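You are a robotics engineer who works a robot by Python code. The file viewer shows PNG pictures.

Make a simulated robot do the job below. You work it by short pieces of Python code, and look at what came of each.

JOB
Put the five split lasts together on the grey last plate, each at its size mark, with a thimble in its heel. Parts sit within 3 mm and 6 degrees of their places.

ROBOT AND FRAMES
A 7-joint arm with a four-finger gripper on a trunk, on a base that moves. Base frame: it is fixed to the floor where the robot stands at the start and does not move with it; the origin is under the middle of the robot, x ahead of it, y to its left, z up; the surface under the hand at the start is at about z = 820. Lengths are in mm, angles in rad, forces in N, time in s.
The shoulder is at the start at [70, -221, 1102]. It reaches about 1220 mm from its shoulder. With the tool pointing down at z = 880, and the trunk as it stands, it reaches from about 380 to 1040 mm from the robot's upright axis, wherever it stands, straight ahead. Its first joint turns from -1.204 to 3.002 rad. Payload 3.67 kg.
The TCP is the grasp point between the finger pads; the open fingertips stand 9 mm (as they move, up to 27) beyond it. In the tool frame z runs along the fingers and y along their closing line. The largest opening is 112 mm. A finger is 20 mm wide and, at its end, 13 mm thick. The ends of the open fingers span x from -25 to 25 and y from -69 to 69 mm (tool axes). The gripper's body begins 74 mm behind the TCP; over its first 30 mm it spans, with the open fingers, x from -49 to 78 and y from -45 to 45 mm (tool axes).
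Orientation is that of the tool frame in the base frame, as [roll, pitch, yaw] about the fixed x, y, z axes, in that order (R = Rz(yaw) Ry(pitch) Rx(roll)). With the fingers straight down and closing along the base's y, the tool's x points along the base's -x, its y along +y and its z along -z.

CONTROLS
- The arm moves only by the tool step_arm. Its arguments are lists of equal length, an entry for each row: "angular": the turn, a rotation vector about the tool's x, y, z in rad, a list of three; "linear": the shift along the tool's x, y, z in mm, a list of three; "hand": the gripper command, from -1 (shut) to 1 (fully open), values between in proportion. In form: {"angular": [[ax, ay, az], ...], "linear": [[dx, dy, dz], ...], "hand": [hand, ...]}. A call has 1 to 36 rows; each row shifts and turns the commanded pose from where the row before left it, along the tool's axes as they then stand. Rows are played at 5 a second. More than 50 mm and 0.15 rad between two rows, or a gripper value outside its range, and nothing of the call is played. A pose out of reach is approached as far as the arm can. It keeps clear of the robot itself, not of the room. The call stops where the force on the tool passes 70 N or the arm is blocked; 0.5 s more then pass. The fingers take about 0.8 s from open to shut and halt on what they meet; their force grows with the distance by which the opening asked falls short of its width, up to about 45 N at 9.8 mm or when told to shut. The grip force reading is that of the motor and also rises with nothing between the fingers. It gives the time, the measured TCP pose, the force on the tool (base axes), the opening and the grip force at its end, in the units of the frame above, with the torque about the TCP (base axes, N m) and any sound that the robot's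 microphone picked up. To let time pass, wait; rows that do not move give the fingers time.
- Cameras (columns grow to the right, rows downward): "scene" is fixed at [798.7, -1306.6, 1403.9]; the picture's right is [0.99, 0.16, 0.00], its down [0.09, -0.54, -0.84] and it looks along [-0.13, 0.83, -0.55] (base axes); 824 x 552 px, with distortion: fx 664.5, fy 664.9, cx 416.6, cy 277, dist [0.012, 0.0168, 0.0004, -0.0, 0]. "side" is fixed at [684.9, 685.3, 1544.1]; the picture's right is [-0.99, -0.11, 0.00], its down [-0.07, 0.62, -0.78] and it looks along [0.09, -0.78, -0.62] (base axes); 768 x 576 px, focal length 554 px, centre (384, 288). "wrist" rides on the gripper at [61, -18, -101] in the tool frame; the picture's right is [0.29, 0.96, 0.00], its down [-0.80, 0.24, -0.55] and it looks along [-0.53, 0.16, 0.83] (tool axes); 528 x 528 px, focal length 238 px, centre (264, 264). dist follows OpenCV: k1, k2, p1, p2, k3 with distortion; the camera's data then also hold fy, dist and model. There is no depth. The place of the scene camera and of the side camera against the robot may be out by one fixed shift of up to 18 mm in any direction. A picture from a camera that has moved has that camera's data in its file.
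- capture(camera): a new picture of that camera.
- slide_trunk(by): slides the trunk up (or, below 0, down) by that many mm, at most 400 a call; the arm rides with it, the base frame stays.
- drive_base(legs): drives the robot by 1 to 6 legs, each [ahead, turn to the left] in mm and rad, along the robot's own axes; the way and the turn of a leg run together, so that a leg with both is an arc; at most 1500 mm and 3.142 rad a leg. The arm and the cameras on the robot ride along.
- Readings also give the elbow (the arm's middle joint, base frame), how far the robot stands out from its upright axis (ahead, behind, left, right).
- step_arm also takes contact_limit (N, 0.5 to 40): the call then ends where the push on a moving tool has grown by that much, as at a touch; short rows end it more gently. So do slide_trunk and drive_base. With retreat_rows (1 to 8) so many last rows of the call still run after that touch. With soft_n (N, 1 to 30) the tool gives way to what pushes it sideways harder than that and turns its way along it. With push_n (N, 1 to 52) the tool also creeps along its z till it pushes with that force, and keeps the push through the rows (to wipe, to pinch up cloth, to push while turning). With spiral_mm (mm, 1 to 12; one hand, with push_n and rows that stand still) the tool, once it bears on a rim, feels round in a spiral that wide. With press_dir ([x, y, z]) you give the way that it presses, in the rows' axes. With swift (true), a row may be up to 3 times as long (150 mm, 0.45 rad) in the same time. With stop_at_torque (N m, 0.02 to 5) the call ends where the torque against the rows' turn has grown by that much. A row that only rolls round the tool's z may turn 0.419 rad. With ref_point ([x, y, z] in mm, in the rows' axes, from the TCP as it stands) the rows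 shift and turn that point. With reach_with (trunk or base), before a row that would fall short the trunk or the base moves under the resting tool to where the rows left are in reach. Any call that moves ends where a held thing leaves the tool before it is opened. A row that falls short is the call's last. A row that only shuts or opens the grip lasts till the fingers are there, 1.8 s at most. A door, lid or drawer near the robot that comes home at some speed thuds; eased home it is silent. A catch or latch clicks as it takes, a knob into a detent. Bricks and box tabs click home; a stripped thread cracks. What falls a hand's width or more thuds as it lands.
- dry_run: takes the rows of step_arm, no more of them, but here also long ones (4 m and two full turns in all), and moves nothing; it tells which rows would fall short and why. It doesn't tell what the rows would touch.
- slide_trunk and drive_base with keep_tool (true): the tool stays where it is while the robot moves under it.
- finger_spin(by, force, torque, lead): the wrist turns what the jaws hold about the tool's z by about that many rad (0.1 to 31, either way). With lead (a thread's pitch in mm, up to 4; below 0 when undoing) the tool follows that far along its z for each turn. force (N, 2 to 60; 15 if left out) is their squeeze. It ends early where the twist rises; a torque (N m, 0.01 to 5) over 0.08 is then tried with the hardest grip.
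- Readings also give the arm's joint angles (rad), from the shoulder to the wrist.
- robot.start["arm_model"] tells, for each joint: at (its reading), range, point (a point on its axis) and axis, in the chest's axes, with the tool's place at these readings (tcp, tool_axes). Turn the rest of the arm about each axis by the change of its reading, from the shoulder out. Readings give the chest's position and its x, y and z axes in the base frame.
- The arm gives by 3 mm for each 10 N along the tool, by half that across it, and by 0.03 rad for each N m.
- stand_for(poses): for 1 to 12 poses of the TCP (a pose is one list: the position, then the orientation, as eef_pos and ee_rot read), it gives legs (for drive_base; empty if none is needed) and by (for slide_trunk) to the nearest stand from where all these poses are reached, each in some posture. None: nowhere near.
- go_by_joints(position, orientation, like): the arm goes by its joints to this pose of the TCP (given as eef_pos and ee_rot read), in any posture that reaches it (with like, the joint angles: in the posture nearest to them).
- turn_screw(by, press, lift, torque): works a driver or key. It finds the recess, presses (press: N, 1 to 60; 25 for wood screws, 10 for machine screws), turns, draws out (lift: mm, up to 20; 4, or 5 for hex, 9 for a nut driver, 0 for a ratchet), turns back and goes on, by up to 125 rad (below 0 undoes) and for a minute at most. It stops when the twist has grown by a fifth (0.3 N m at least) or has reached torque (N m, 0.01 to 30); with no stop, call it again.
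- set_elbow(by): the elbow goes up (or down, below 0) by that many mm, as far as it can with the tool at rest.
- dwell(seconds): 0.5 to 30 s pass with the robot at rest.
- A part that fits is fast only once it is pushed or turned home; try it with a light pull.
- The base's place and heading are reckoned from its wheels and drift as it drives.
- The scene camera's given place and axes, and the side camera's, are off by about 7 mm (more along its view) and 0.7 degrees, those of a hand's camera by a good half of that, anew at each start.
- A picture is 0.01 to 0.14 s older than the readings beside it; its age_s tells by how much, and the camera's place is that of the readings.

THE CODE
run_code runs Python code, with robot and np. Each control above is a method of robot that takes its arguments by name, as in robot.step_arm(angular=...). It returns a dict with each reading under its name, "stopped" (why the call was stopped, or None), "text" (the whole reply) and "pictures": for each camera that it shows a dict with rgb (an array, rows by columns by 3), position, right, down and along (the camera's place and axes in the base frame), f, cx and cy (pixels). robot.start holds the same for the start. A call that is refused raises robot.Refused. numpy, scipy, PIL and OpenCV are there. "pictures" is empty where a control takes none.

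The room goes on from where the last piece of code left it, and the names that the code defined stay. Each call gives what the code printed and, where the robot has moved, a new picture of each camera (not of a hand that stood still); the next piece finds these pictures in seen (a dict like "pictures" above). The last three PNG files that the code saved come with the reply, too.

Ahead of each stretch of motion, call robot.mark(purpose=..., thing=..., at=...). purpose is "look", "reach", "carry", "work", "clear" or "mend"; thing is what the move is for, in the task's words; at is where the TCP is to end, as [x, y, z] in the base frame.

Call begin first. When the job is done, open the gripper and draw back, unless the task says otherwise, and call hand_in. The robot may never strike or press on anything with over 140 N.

Request:
begin()

```text
The code runs in /workdir/runs/start0.
t: 0.0
eef_pos: [540.5, -497.5, 1110.3]
ee_rot: [-3.14, 0.001, 3.141]
wrist_force: [-0.2, 0.3, -0.6]
moment: [0.0, 0.03, 0.03]
grip_width: 111.8
gripper_force: 0.0
joint angles: [2.96, 0.113, -0.517, 2.028, -0.01, -0.899, -0.52]
elbow: [193.6, -295.9, 1602.7]
trunk travel left (down, up): [-550.0, 290.0]
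robot x, y, heading: [0.4, -1.7, 0.004]
stands out: [608.0, 280.0, 300.0, 576.0]
chest position: [0.5, -0.0, 1100.9]
chest axes: [[1.0, 0.0, -0.0001], [0.0, 1.0, 0.0004], [0.0001, -0.0004, 1.0]]
at 0 s; pictures: scene, wrist, side
```

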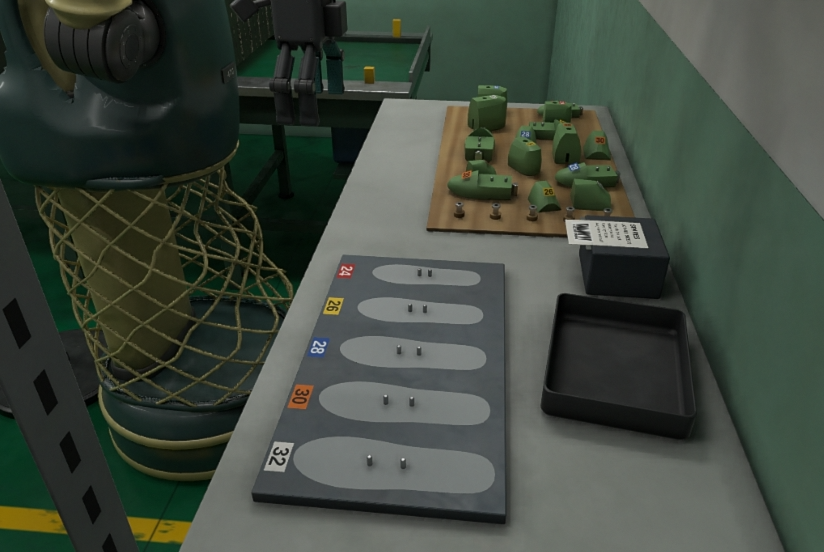

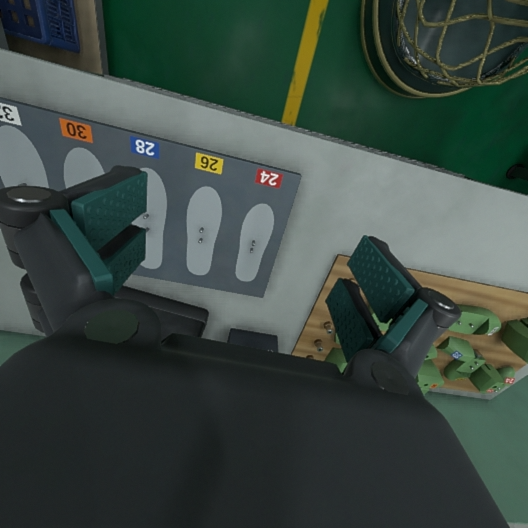

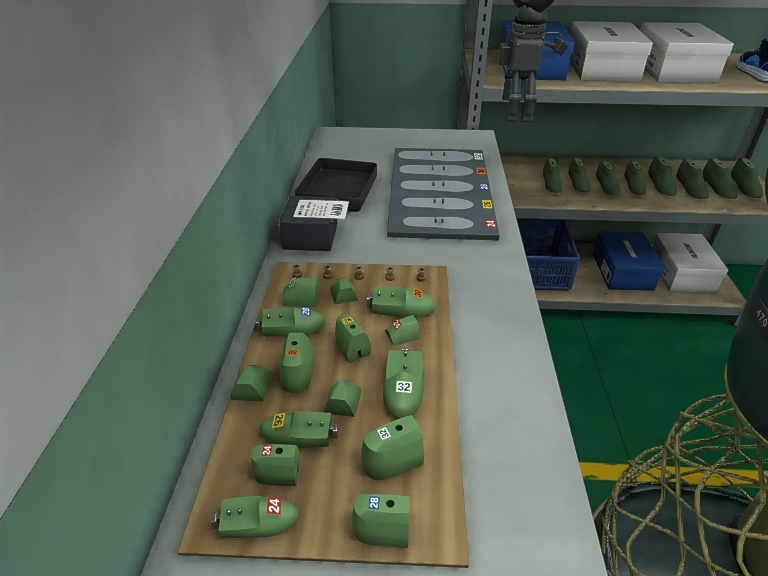

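```python
from PIL import Image
import cv2, json
P=robot.start['pictures']
for k,v in P.items():
    print(k,{a:(b if a!='rgb' else b.shape) for a,b in v.items()})
print({k:v for k,v in robot.start.items() if k not in('pictures',)})
def crop(p,box,s,name):
    im=Image.fromarray(p['rgb'] if isinstance(p,dict) else p).crop(box)
    im=im.resize((int(im.width*s),int(im.height*s)),Image.LANCZOS); im.save(name); return im
crop(P['side'],(170,250,480,576),4,'a.png')
crop(P['scene'],(420,70,680,260),5,'b.png')
crop(P['scene'],(240,240,520,530),4,'c.png')
```

```text
scene {'position': array([  798.7, -1306.6,  1403.9]), 'right': array([0.9872, 0.1597, 0.    ]), 'down': array([ 0.0873, -0.54  , -0.8371]), 'along': array([-0.1337,  0.8264, -0.547 ]), 'f': 664.5, 'cx': 416.6, 'cy': 277.0, 'fy': 664.9, 'dist': array([ 0.012 ,  0.0168,  0.0004, -0.    ,  0.    ]), 'model': 'radial', 'age_s': 0.027, 'rgb': (552, 824, 3)}
wrist {'position': array([ 479.1, -515.3, 1210.8]), 'right': array([-2.873e-01,  9.578e-01,  9.000e-04]), 'down': array([0.7977, 0.2388, 0.5538]), 'along': array([ 0.5302,  0.1599, -0.8326]), 'f': 237.8, 'cx': 264.0, 'cy': 264.0, 'age_s': 0.034, 'rgb': (528, 528, 3)}
side {'position': array([ 684.9,  685.3, 1544.1]), 'right': array([-0.9936, -0.1131,  0.    ]), 'down': array([-0.0701,  0.6161, -0.7846]), 'along': array([ 0.0887, -0.7795, -0.62  ]), 'f': 554.2, 'cx': 384.0, 'cy': 288.0, 'age_s': 0.051, 'rgb': (576, 768, 3)}
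{'stopped': None, 'text': 't: 0.0\neef_pos: [540.5, -497.5, 1110.3]\nee_rot: [-3.14, 0.001, 3.141]\nwrist_force: [-0.2, 0.3, -0.6]\nmoment: [0.0, 0.03, 0.03]\ngrip_width: 111.8\ngripper_force: 0.0\njoint angles: [2.96, 0.113, -0.517, 2.028, -0.01, -0.899, -0.52]\nelbow: [193.6, -295.9, 1602.7]\ntrunk travel left (down, up): [-550.0, 290.0]\nrobot x, y, heading: [0.4, -1.7, 0.004]\nstands out: [608.0, 280.0, 300.0, 576.0]\nchest position: [0.5, -0.0, 1100.9]\nchest axes: [[1.0, 0.0, -0.0001], [0.0, 1.0, 0.0004], [0.0001, -0.0004, 1.0]]', 't': 0.0, 'eef_pos': [540.5, -497.5, 1110.3], 'ee_rot': [-3.14, 0.001, 3.141], 'wrist_force': [-0.2, 0.3, -0.6], 'moment': [0.0, 0.03, 0.03], 'grip_width': 111.8, 'gripper_force': 0.0, 'joint angles': [2.96, 0.113, -0.517, 2.028, -0.01, -0.899, -0.52], 'elbow': [193.6, -295.9, 1602.7], 'trunk travel left (down, up)': [-550.0, 290.0], 'robot x, y, heading': [0.4, -1.7, 0.004], 'stands out': [608.0, 280.0, 300.0, 576.0], 'chest position': [0.5, -0.0, 1100.9], 'chest axes': [[1.0, 0.0, -0.0001], [0.0, 1.0, 0.0004], [0.0001, -0.0004, 1.0]], 'arm_model': {'at': [2.96008, 0.1138, -0.51592, 2.02825, -0.0103, -0.89937, -0.52063], 'range': [[-1.15192, 2.96706], [-0.40143, 2.56563], [-2.56563, 2.56563], [0.03491, 2.51327], [-2.86234, 2.86234], [-2.00713, 2.00713], [-3.00197, 3.00197]], 'point': [[69.9, -135.7, 0.1], [69.9, -221.0, 0.2], [97.8, -238.7, 152.6], [194.0, -297.8, 500.6], [317.9, -369.3, 433.7], [539.6, -496.5, 230.8], [539.6, -496.5, 175.8]], 'axis': [[0.0, -1.0, 0.0004], [0.9836, -0.0001, -0.1805], [0.1793, -0.1132, 0.9773], [0.503, 0.8642, 0.0078], [0.6793, -0.3898, -0.6218], [-0.4975, -0.8675, 0.0003], [0.0003, -0.0005, -1.0]], 'slides': [False, False, False, False, False, False, False], 'tcp': [539.7, -496.6, 9.3], 'tool_axes': [[-1.0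, 0.0, -0.0003], [0.0, 1.0, -0.0005], [0.0003, -0.0005, -1.0]]}}
at 0 s; pictures: a.png, b.png, c.png
```

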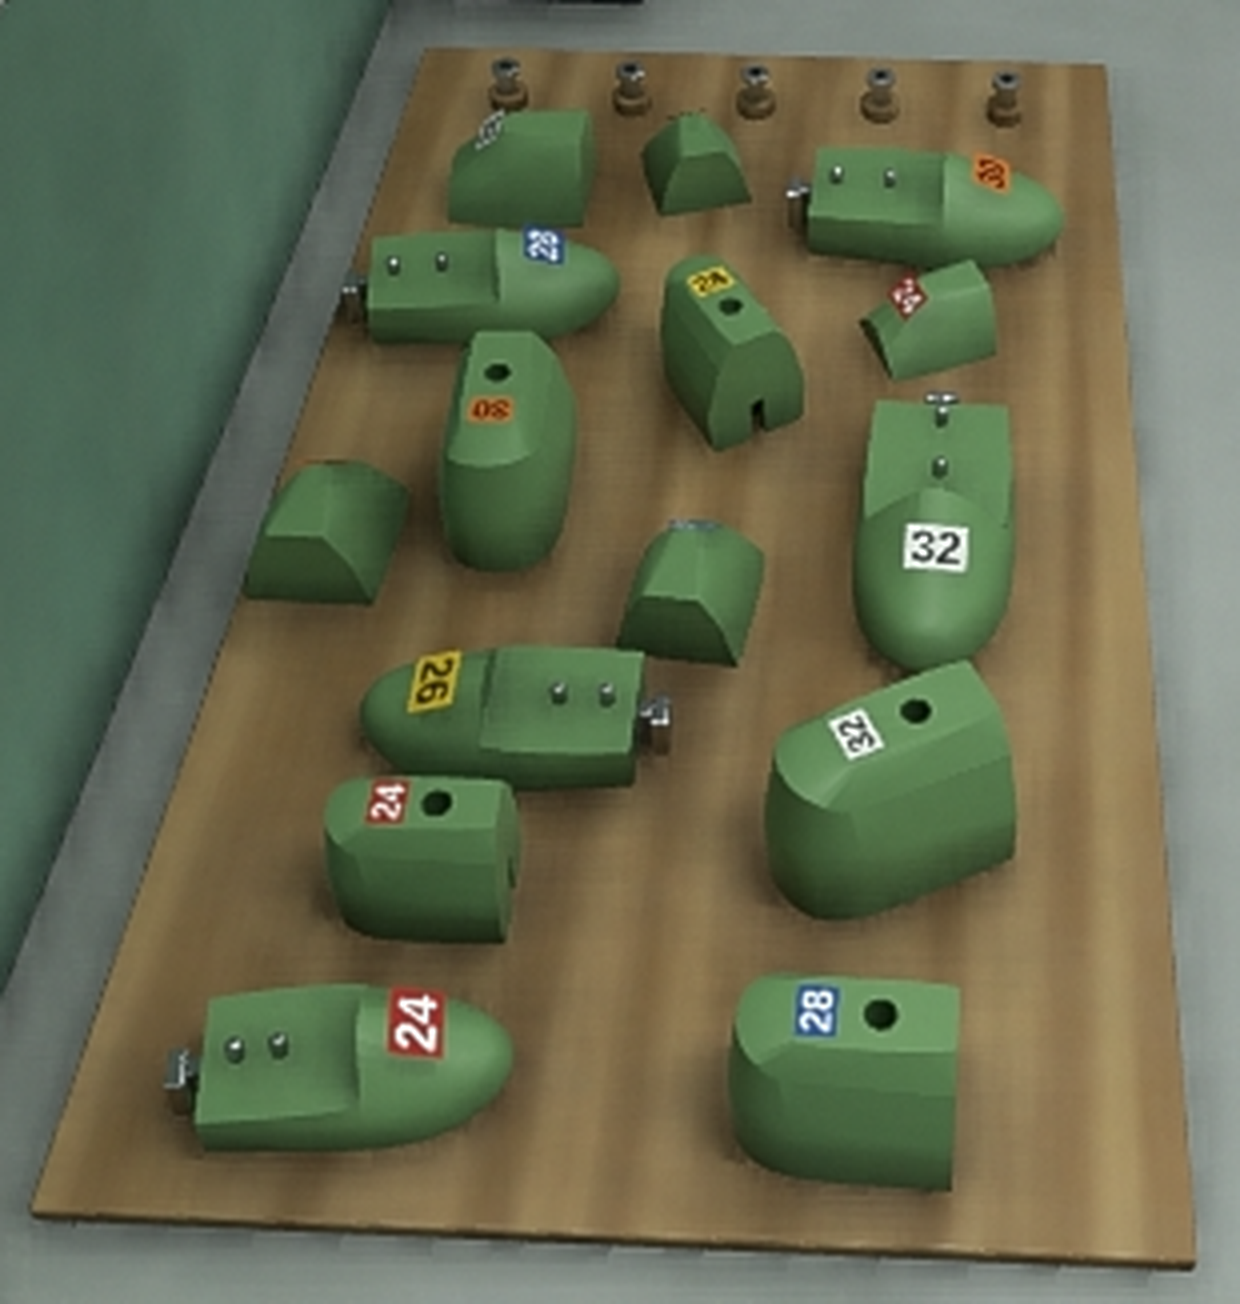

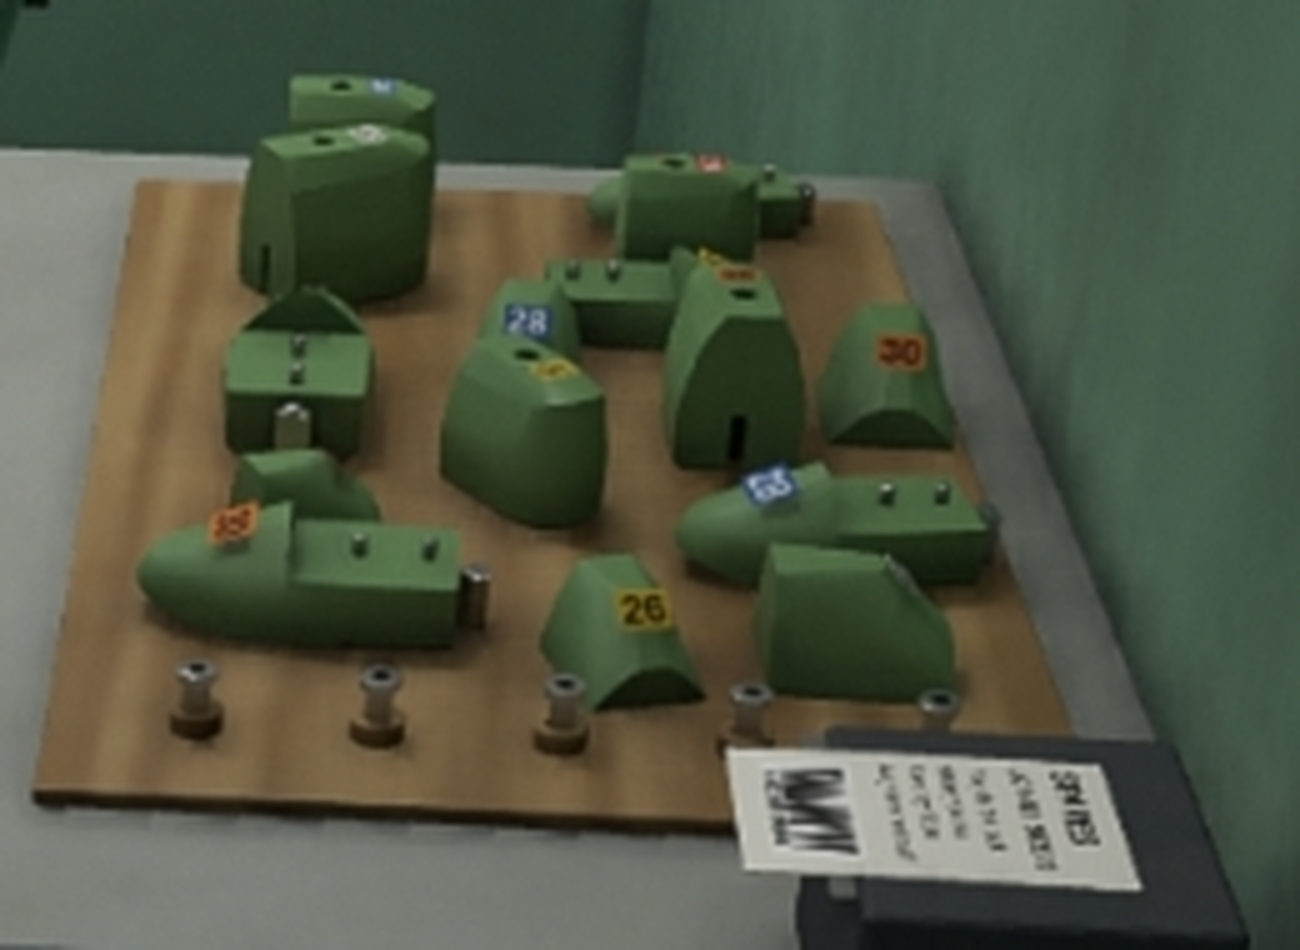

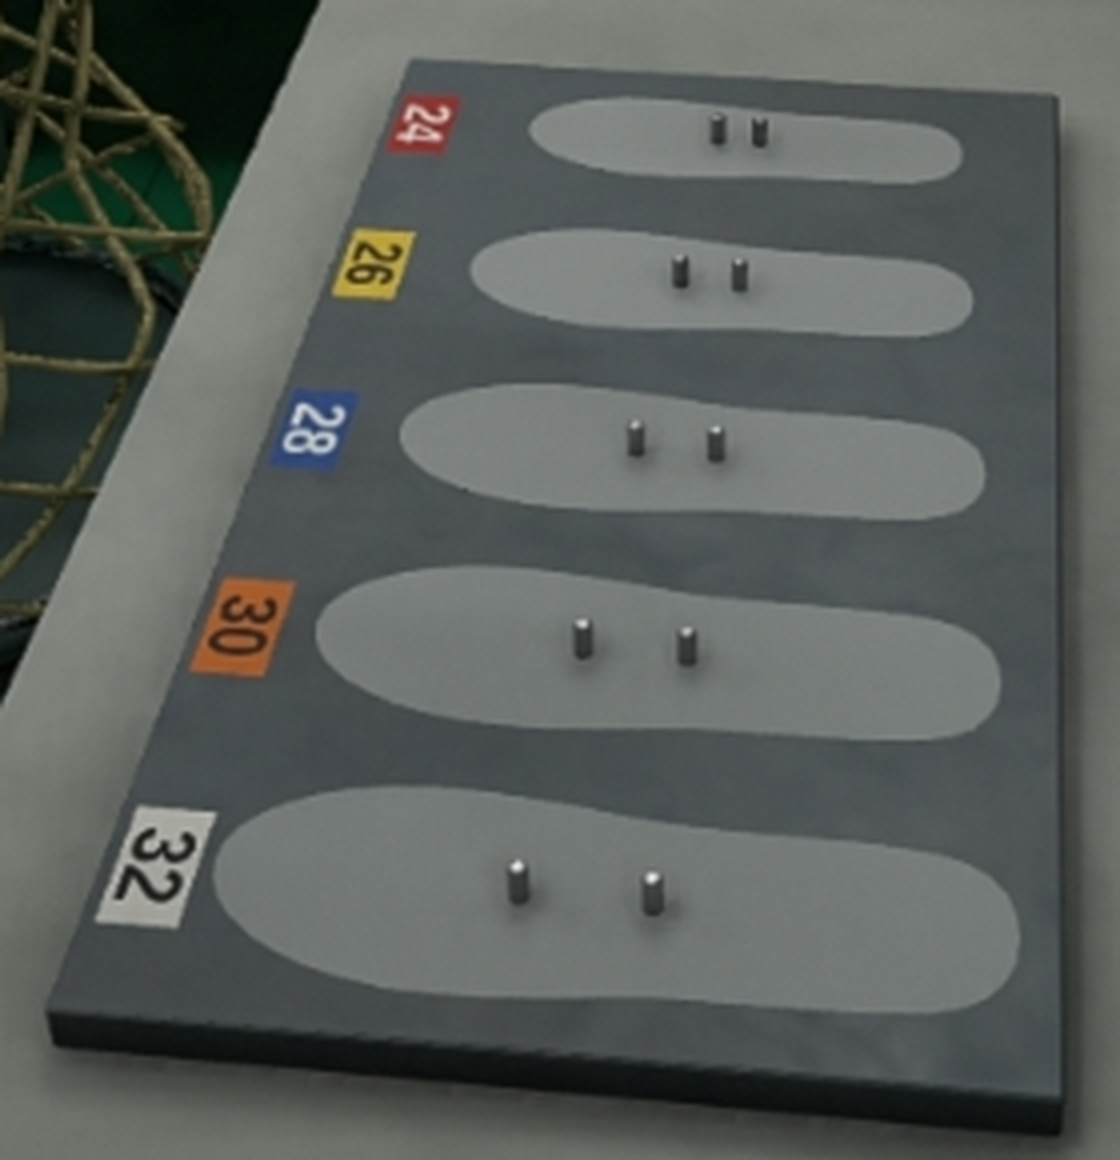

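```python
im=crop(P['scene'],(555,205,675,265),8,'a.png'); im.rotate(90,expand=True).save('a.png')
crop(P['wrist'],(0,100,528,420),3,'b.png')
i1=crop(P['scene'],(220,0,380,140),5,'c.png'); i2=crop(P['side'],(470,0,600,140),5,'c.png')
W=Image.new('RGB',(i1.width+i2.width,700)); W.paste(i1,(0,0)); W.paste(i2,(i1.width,0)); W.save('c.png')
r=robot.capture(camera='side'); print(np.abs(r['pictures']['side']['rgb'].astype(int)-P['side']['rgb']).mean())
print(r['text'])
```

```text
1.0572728286554784
taken
at 0 s; pictures: a.png, b.png, c.png
```

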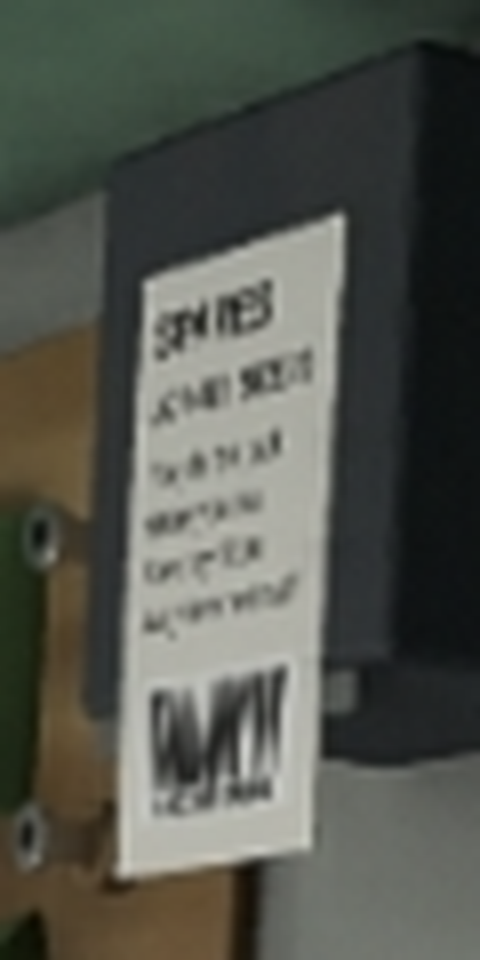

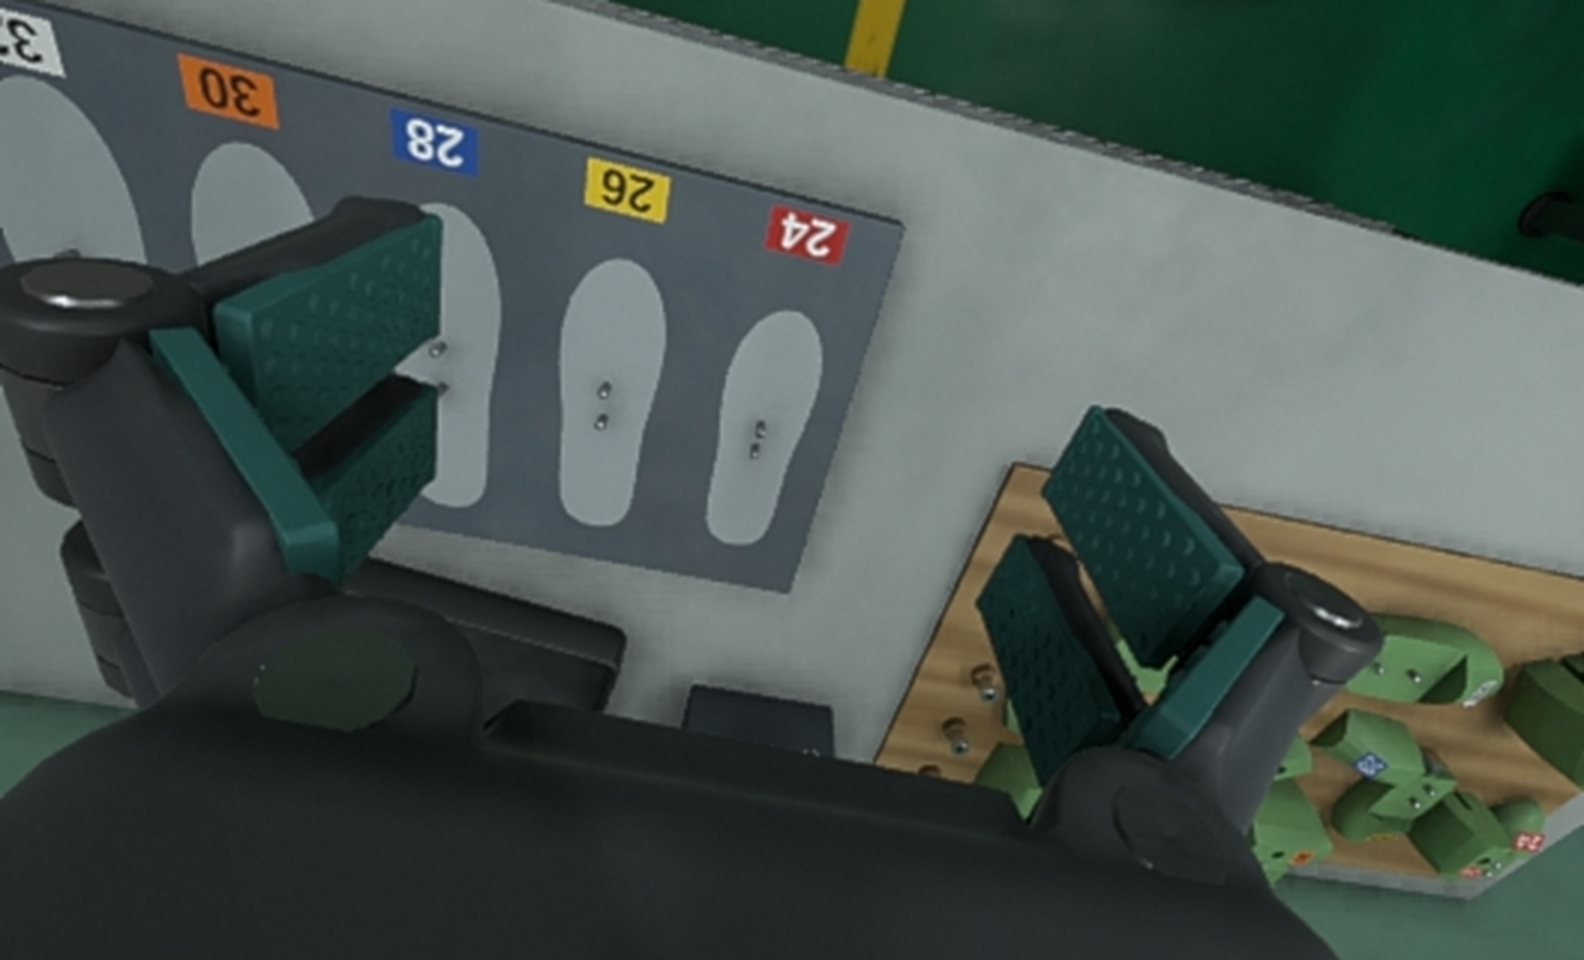

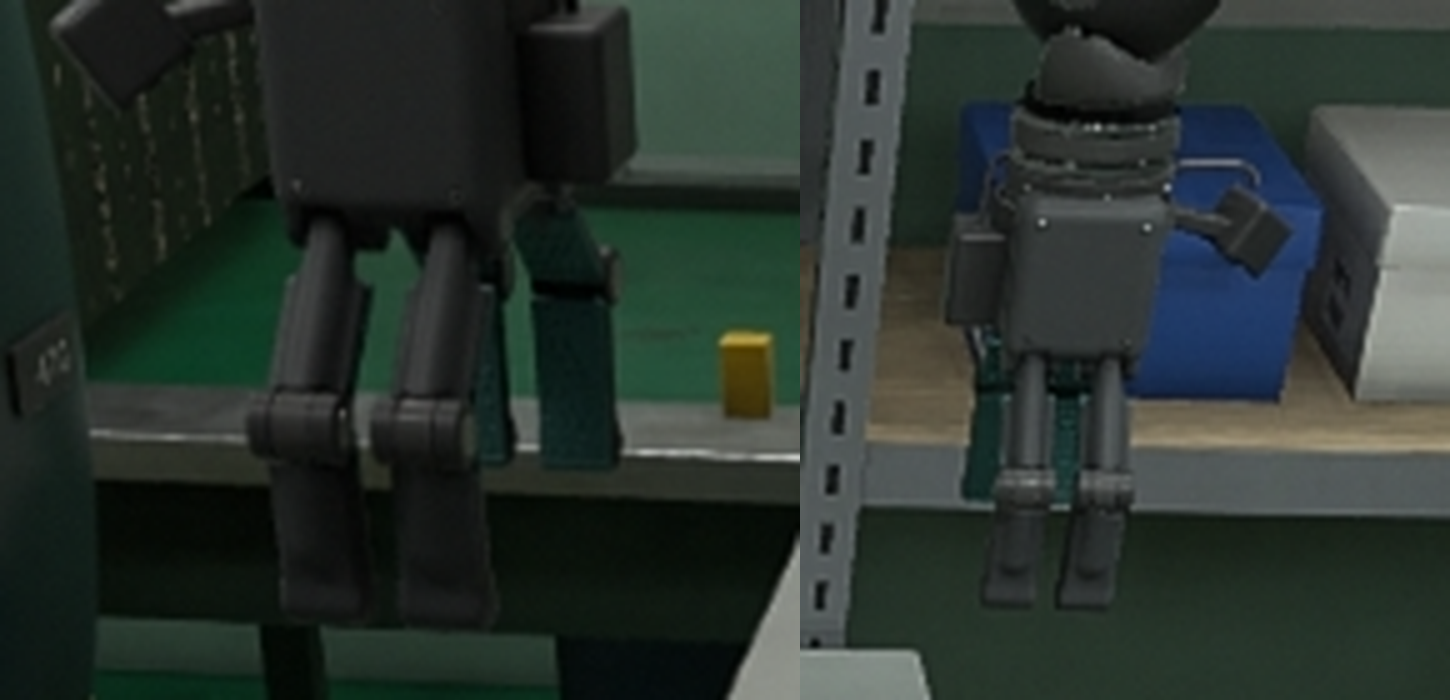

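```python
from scipy.spatial.transform import Rotation as Rot
from scipy.optimize import least_squares
from PIL import ImageDraw
np.set_printoptions(precision=2,suppress=True,linewidth=160)
class Cam:
    def __init__(s,p):
        s.rgb=p['rgb']; s.pos=np.array(p['position'],float)
        R=np.array([p['right'],p['down'],p['along']],float).T
        u,_,vt=np.linalg.svd(R); s.R=u@vt
        s.f=p['f']; s.fy=p.get('fy',p['f']); s.cx=p['cx']; s.cy=p['cy']; s.d=np.array(p.get('dist',np.zeros(5)),float)
    def copy(s):
        import copy; return copy.copy(s)
    def proj(s,X):
        X=np.asarray(X,float); c=(X-s.pos)@s.R
        x=c[...,0]/c[...,2]; y=c[...,1]/c[...,2]; r2=x*x+y*y; k1,k2,p1,p2,k3=s.d
        g=1+k1*r2+k2*r2**2+k3*r2**3
        xd=x*g+2*p1*x*y+p2*(r2+2*x*x); yd=y*g+p1*(r2+2*y*y)+2*p2*x*y
        return np.stack([s.f*xd+s.cx,s.fy*yd+s.cy],-1)
    def ray(s,uv):
        uv=np.asarray(uv,float); xd=(uv[...,0]-s.cx)/s.f; yd=(uv[...,1]-s.cy)/s.fy; x=xd.copy(); y=yd.copy(); k1,k2,p1,p2,k3=s.d
        for _ in range(8):
            r2=x*x+y*y; g=1+k1*r2+k2*r2**2+k3*r2**3
            x,y=(xd-2*p1*x*y-p2*(r2+2*x*x))/g,(yd-p1*(r2+2*y*y)-2*p2*x*y)/g
        d=np.stack([x,y,np.ones_like(x)],-1)@s.R.T
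        return d/np.linalg.norm(d,axis=-1,keepdims=True)
    def onz(s,uv,z):
        d=s.ray(uv); t=(z-s.pos[2])/d[...,2]; return s.pos+d*np.asarray(t)[...,None]
def tri(obs):
    A=np.zeros((3,3)); b=np.zeros(3)
    for c,uv in obs:
        d=c.ray(uv); M=np.eye(3)-np.outer(d,d); A+=M; b+=M@c.pos
    X=np.linalg.solve(A,b); return X,[np.round(c.proj(X)-uv,1) for c,uv in obs]
def avg(camera,n=8):
    ps=[robot.capture(camera=camera)['pictures'][camera] for _ in range(n)]
    p=dict(ps[-1]); p['rgb']=np.mean([q['rgb'].astype(float) for q in ps],0).round().astype(np.uint8); return p
def zoom(rgb,box,s,name=None,grid=10,pts=None,gam=1.0):
    im=Image.fromarray((255*(np.asarray(rgb)/255.)**gam).astype(np.uint8)).crop(box); im=im.resize((int(im.width*s),int(im.height*s)),Image.BICUBIC)
    d=ImageDraw.Draw(im)
    if grid:
        for x in range((box[0]//grid+1)*grid,box[2],grid):
            X=(x-box[0])*s; d.line([X,0,X,8],fill=(255,255,0)); d.text((X+2,8),str(x),fill=(255,255,0))
        for y in range((box[1]//grid+1)*grid,box[3],grid):
            Y=(y-box[1])*s; d.line([0,Y,8,Y],fill=(255,255,0)); d.text((10,Y-4),str(y),fill=(255,255,0))
    if pts is not None:
        for p in np.asarray(pts).reshape(-1,2):
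            X=(p[0]-box[0])*s; Y=(p[1]-box[1])*s; d.ellipse([X-1.5,Y-1.5,X+1.5,Y+1.5],fill=(255,0,255))
    if name: im.save(name)
    return im
A0={k:avg(k) for k in ('scene','side','wrist')}
S0,D0,W0=Cam(A0['scene']),Cam(A0['side']),Cam(A0['wrist'])
zoom(D0.rgb,(375,135,515,250),10,'a.png')
zoom(W0.rgb,(120,140,320,310),7,'b.png')
zoom(S0.rgb,(320,245,520,390),7,'c.png')
```

```text
at 0 s; pictures: a.png, b.png, c.png
```

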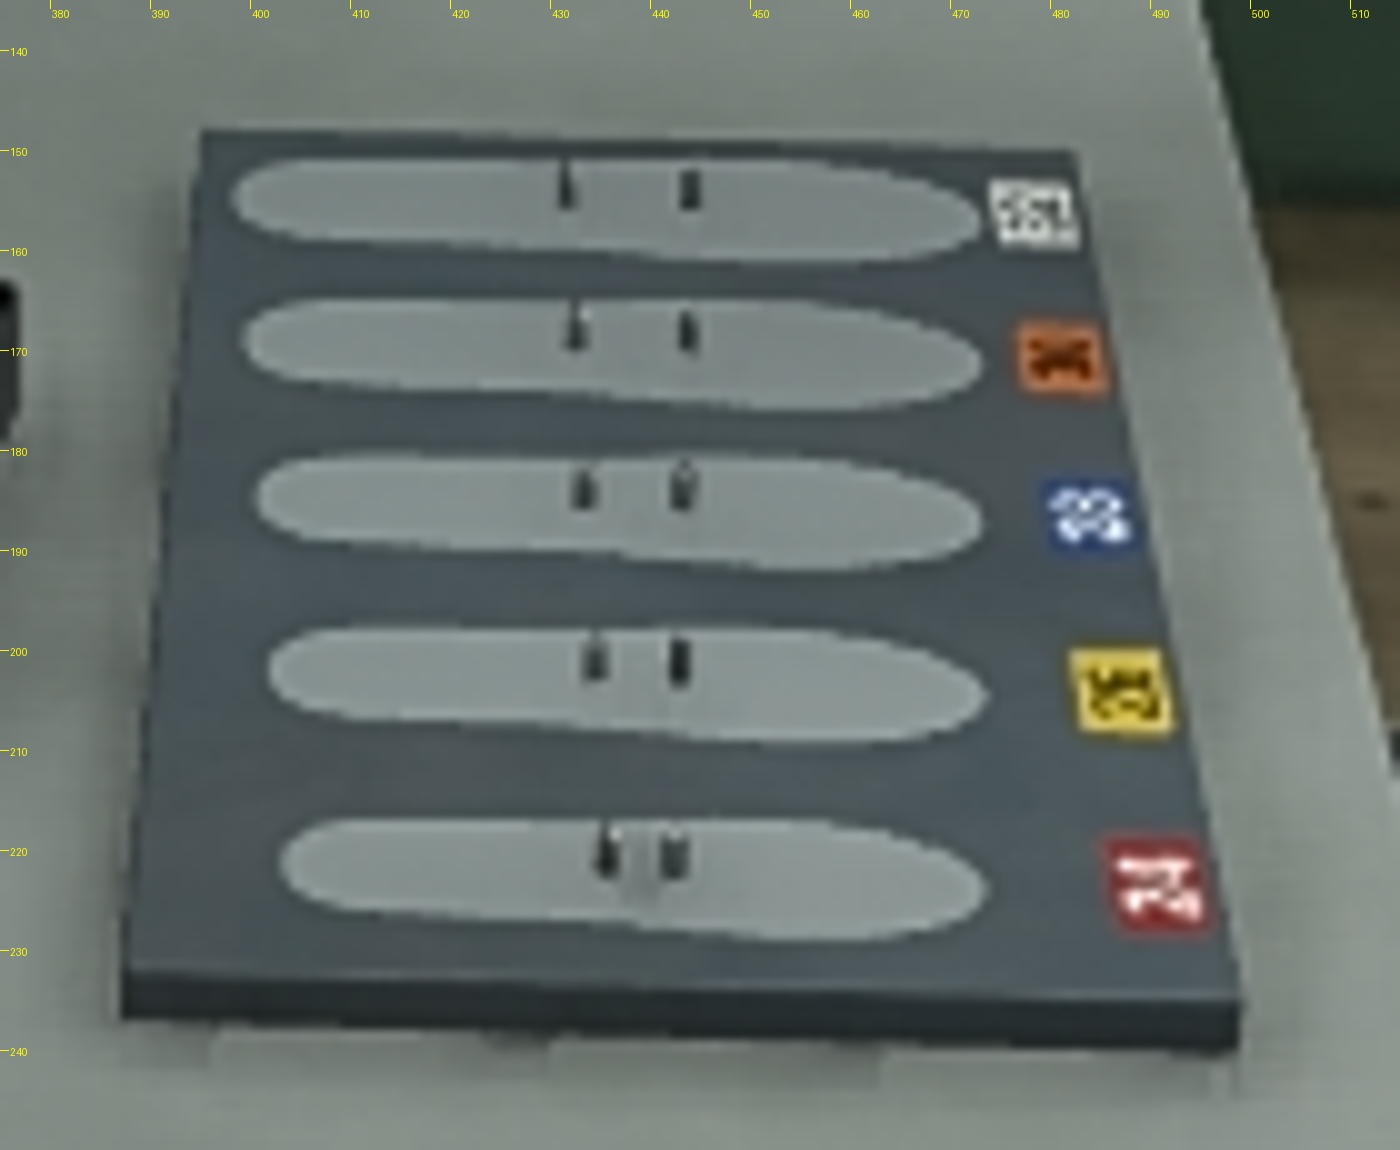

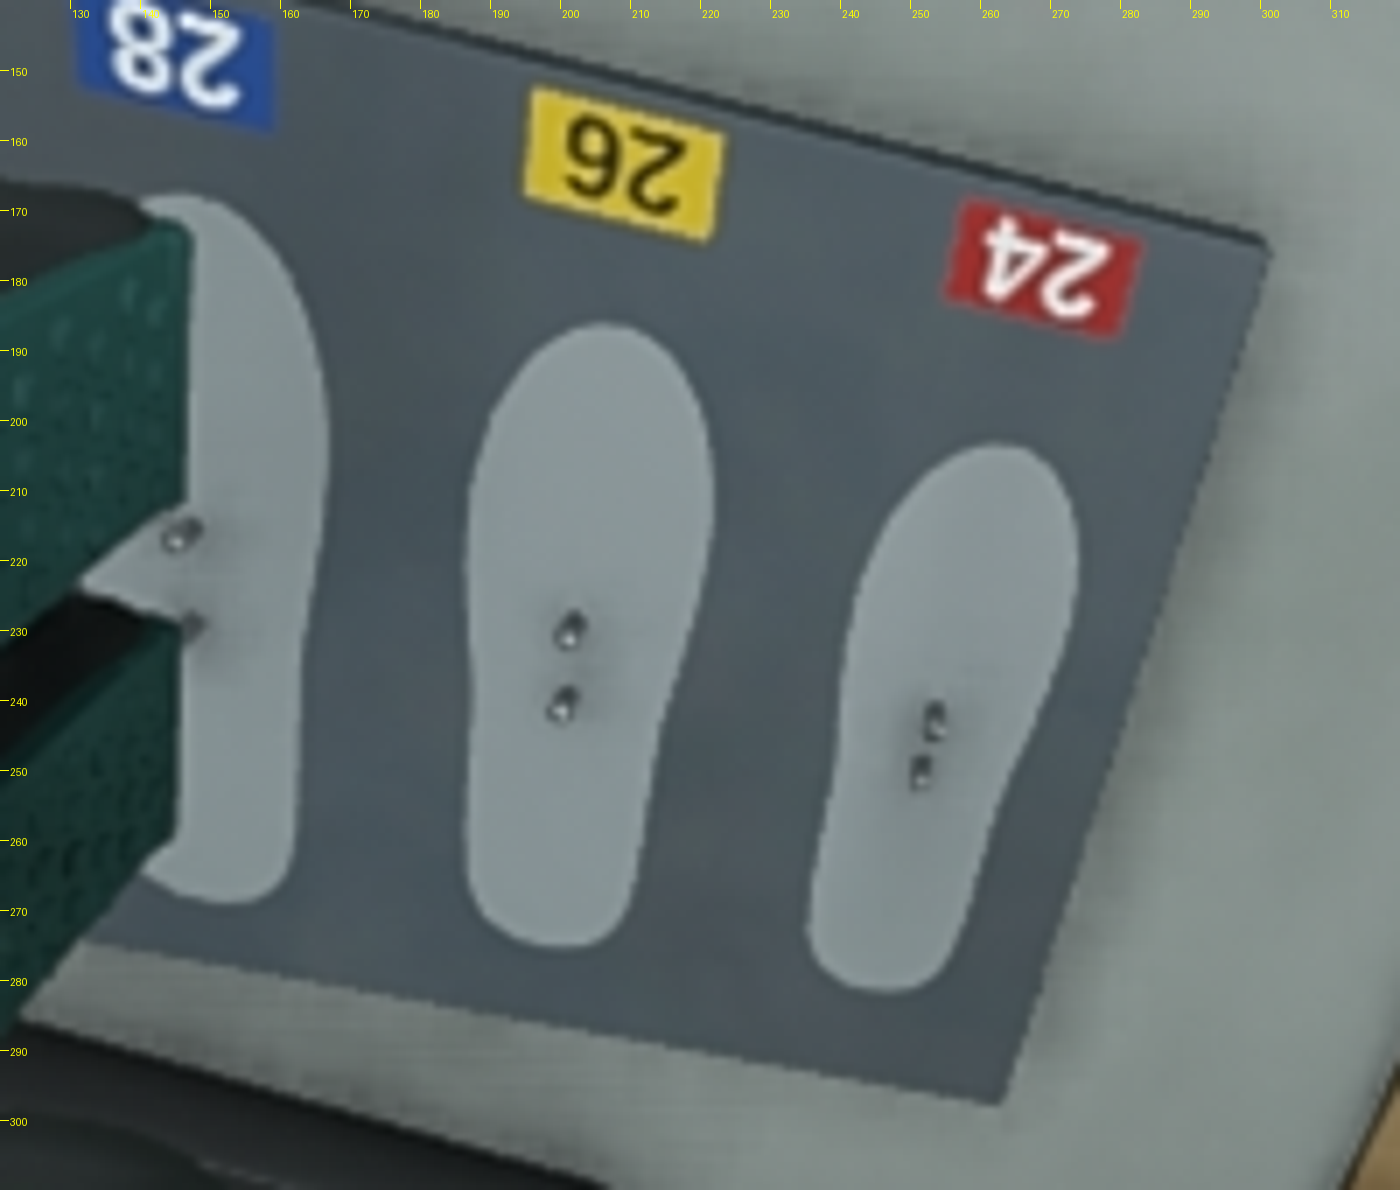

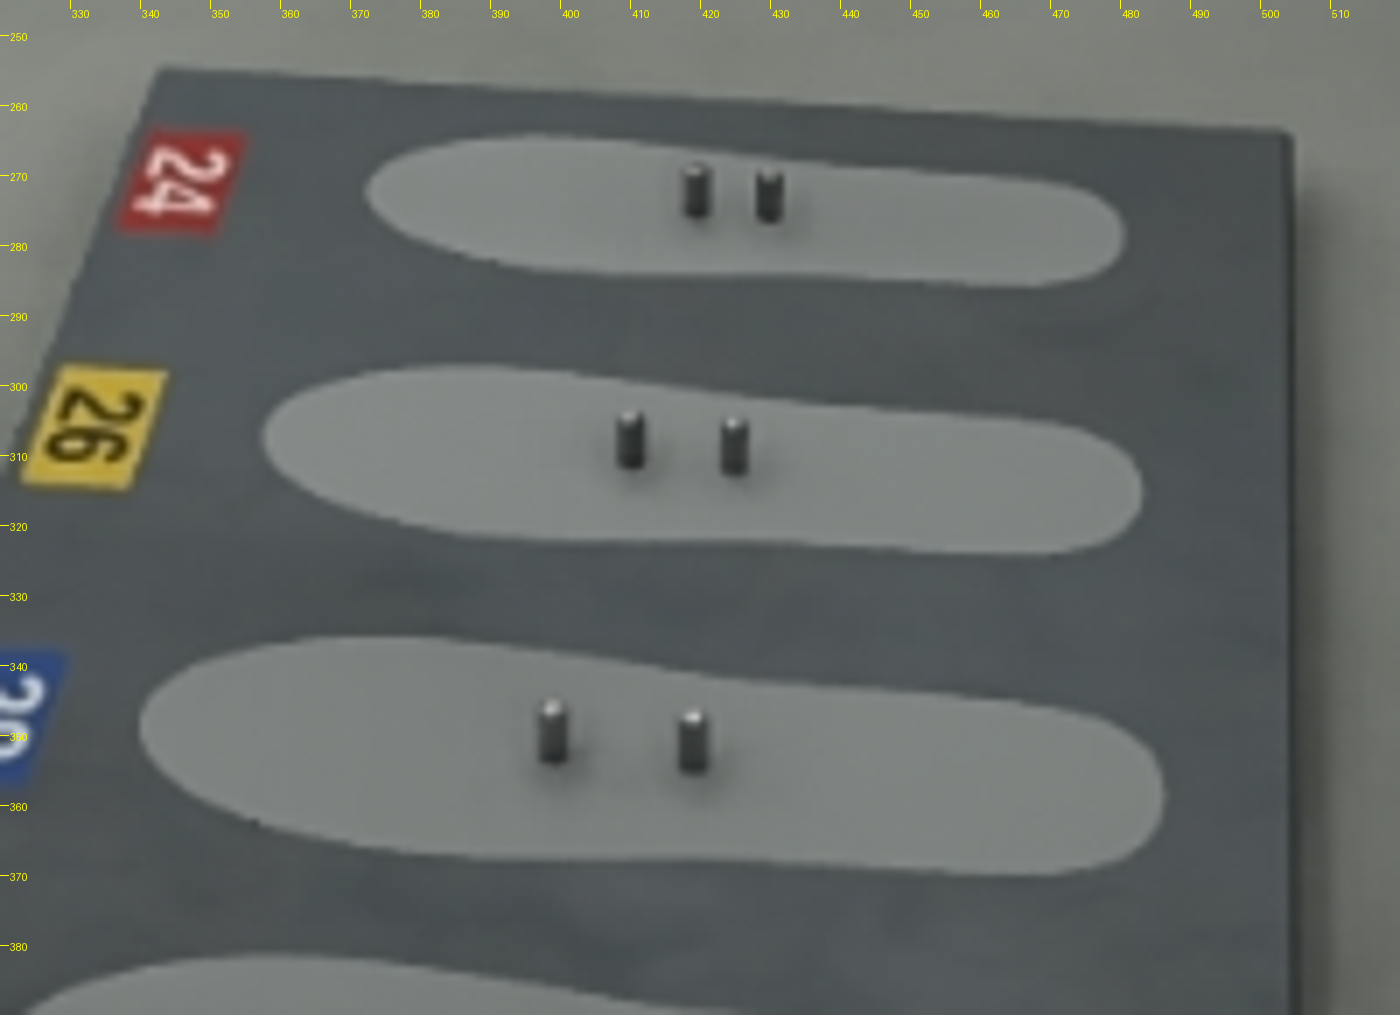

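```python
zoom(S0.rgb,(245,370,520,530),5,'a.png')
zoom(S0.rgb,(420,140,640,240),7,'b.png',gam=0.8)
zoom(S0.rgb,(435,75,625,175),8,'c.png',gam=0.8)
```

```text
at 0 s; pictures: a.png, b.png, c.png
```

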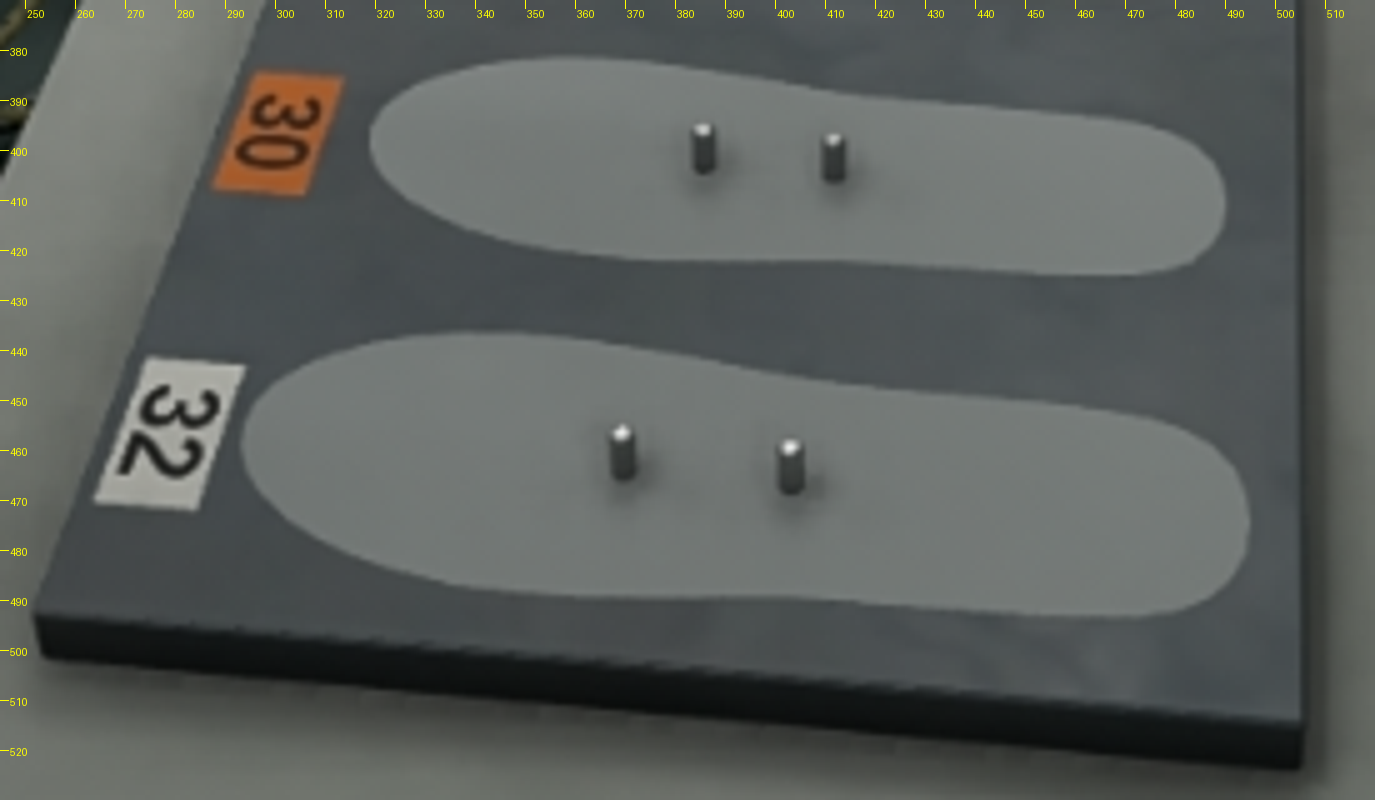

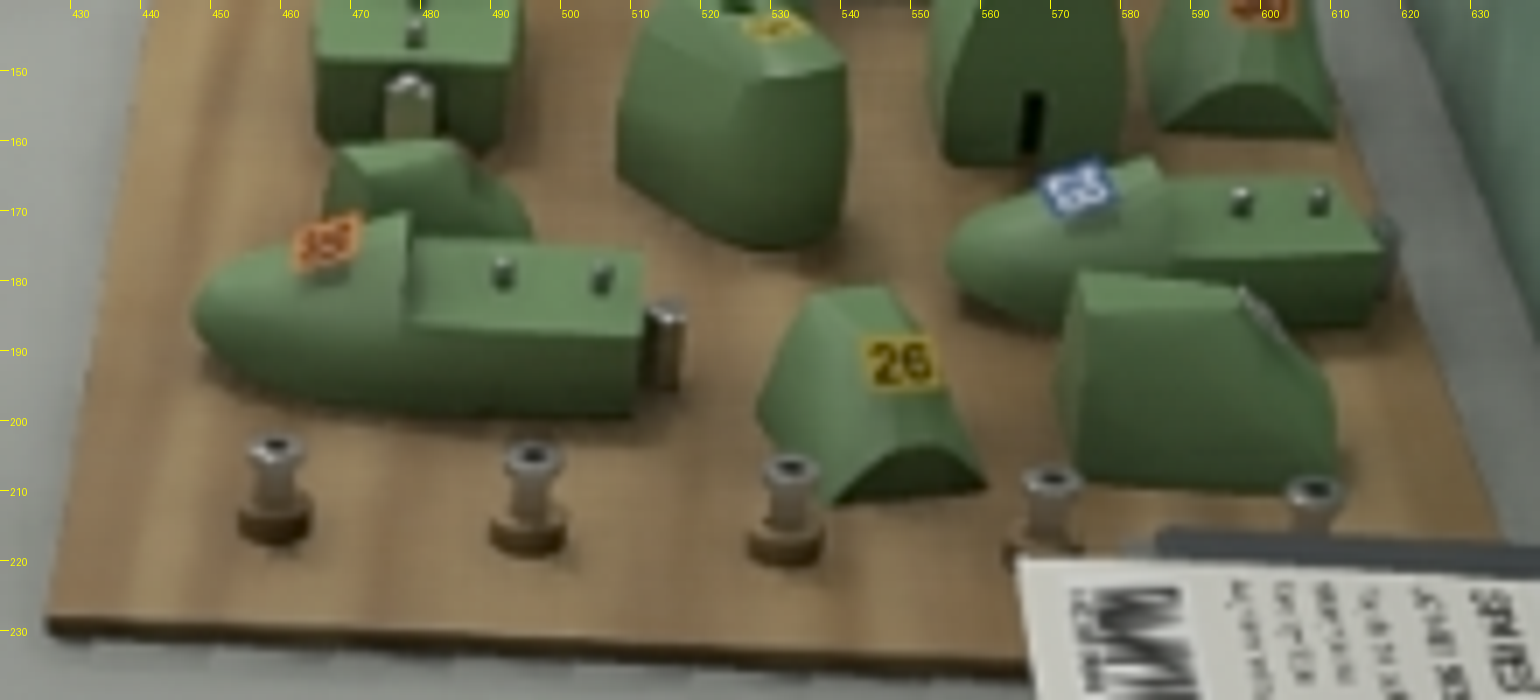

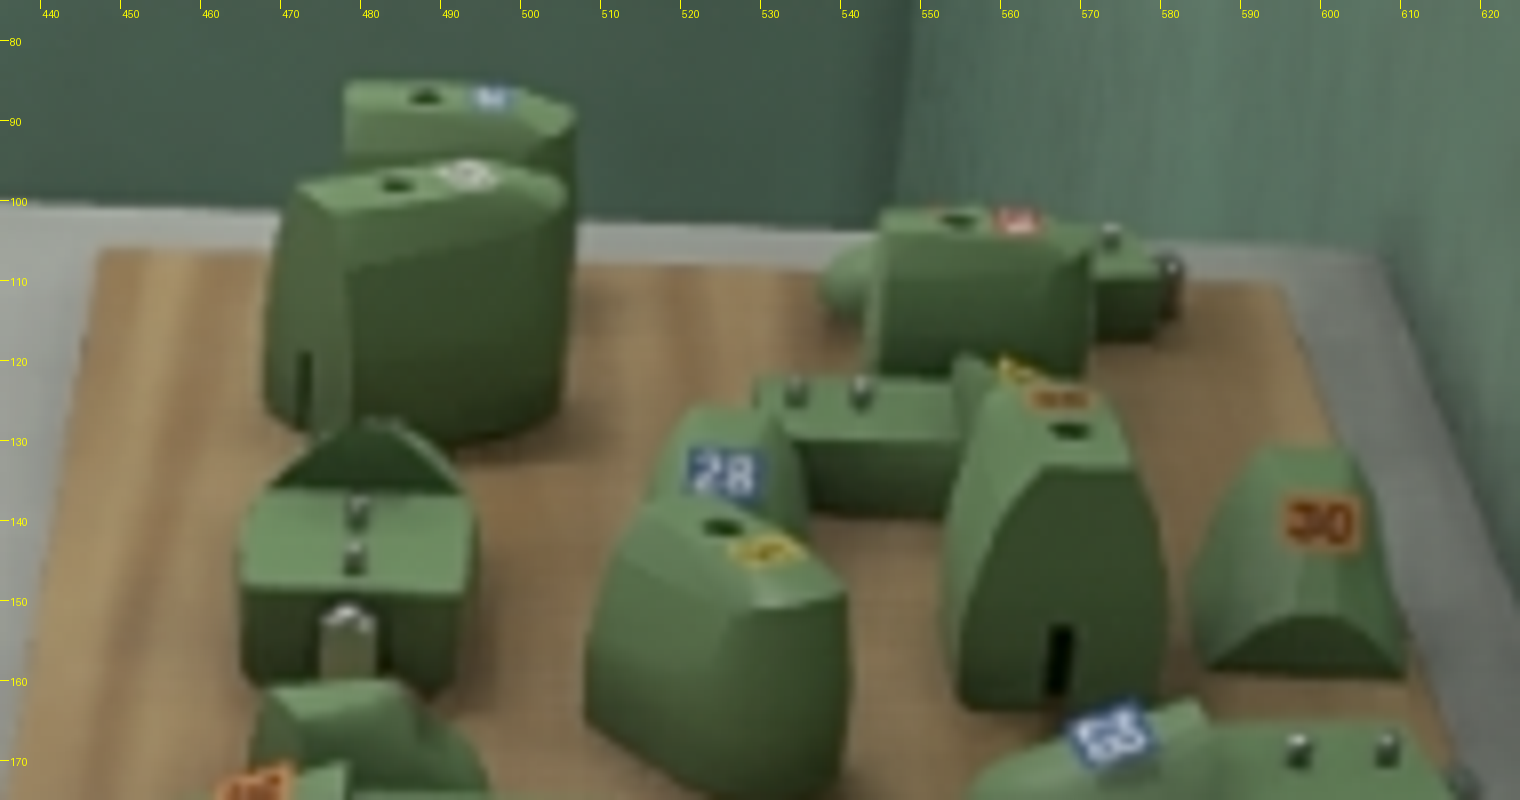

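```python
zoom(D0.rgb,(245,255,455,375),7,'a.png',gam=0.8)
zoom(D0.rgb,(220,330,440,460),7,'b.png',gam=0.8)
zoom(D0.rgb,(170,410,480,576),5,'c.png',gam=0.8)
```

```text
at 0 s; pictures: a.png, b.png, c.png
```

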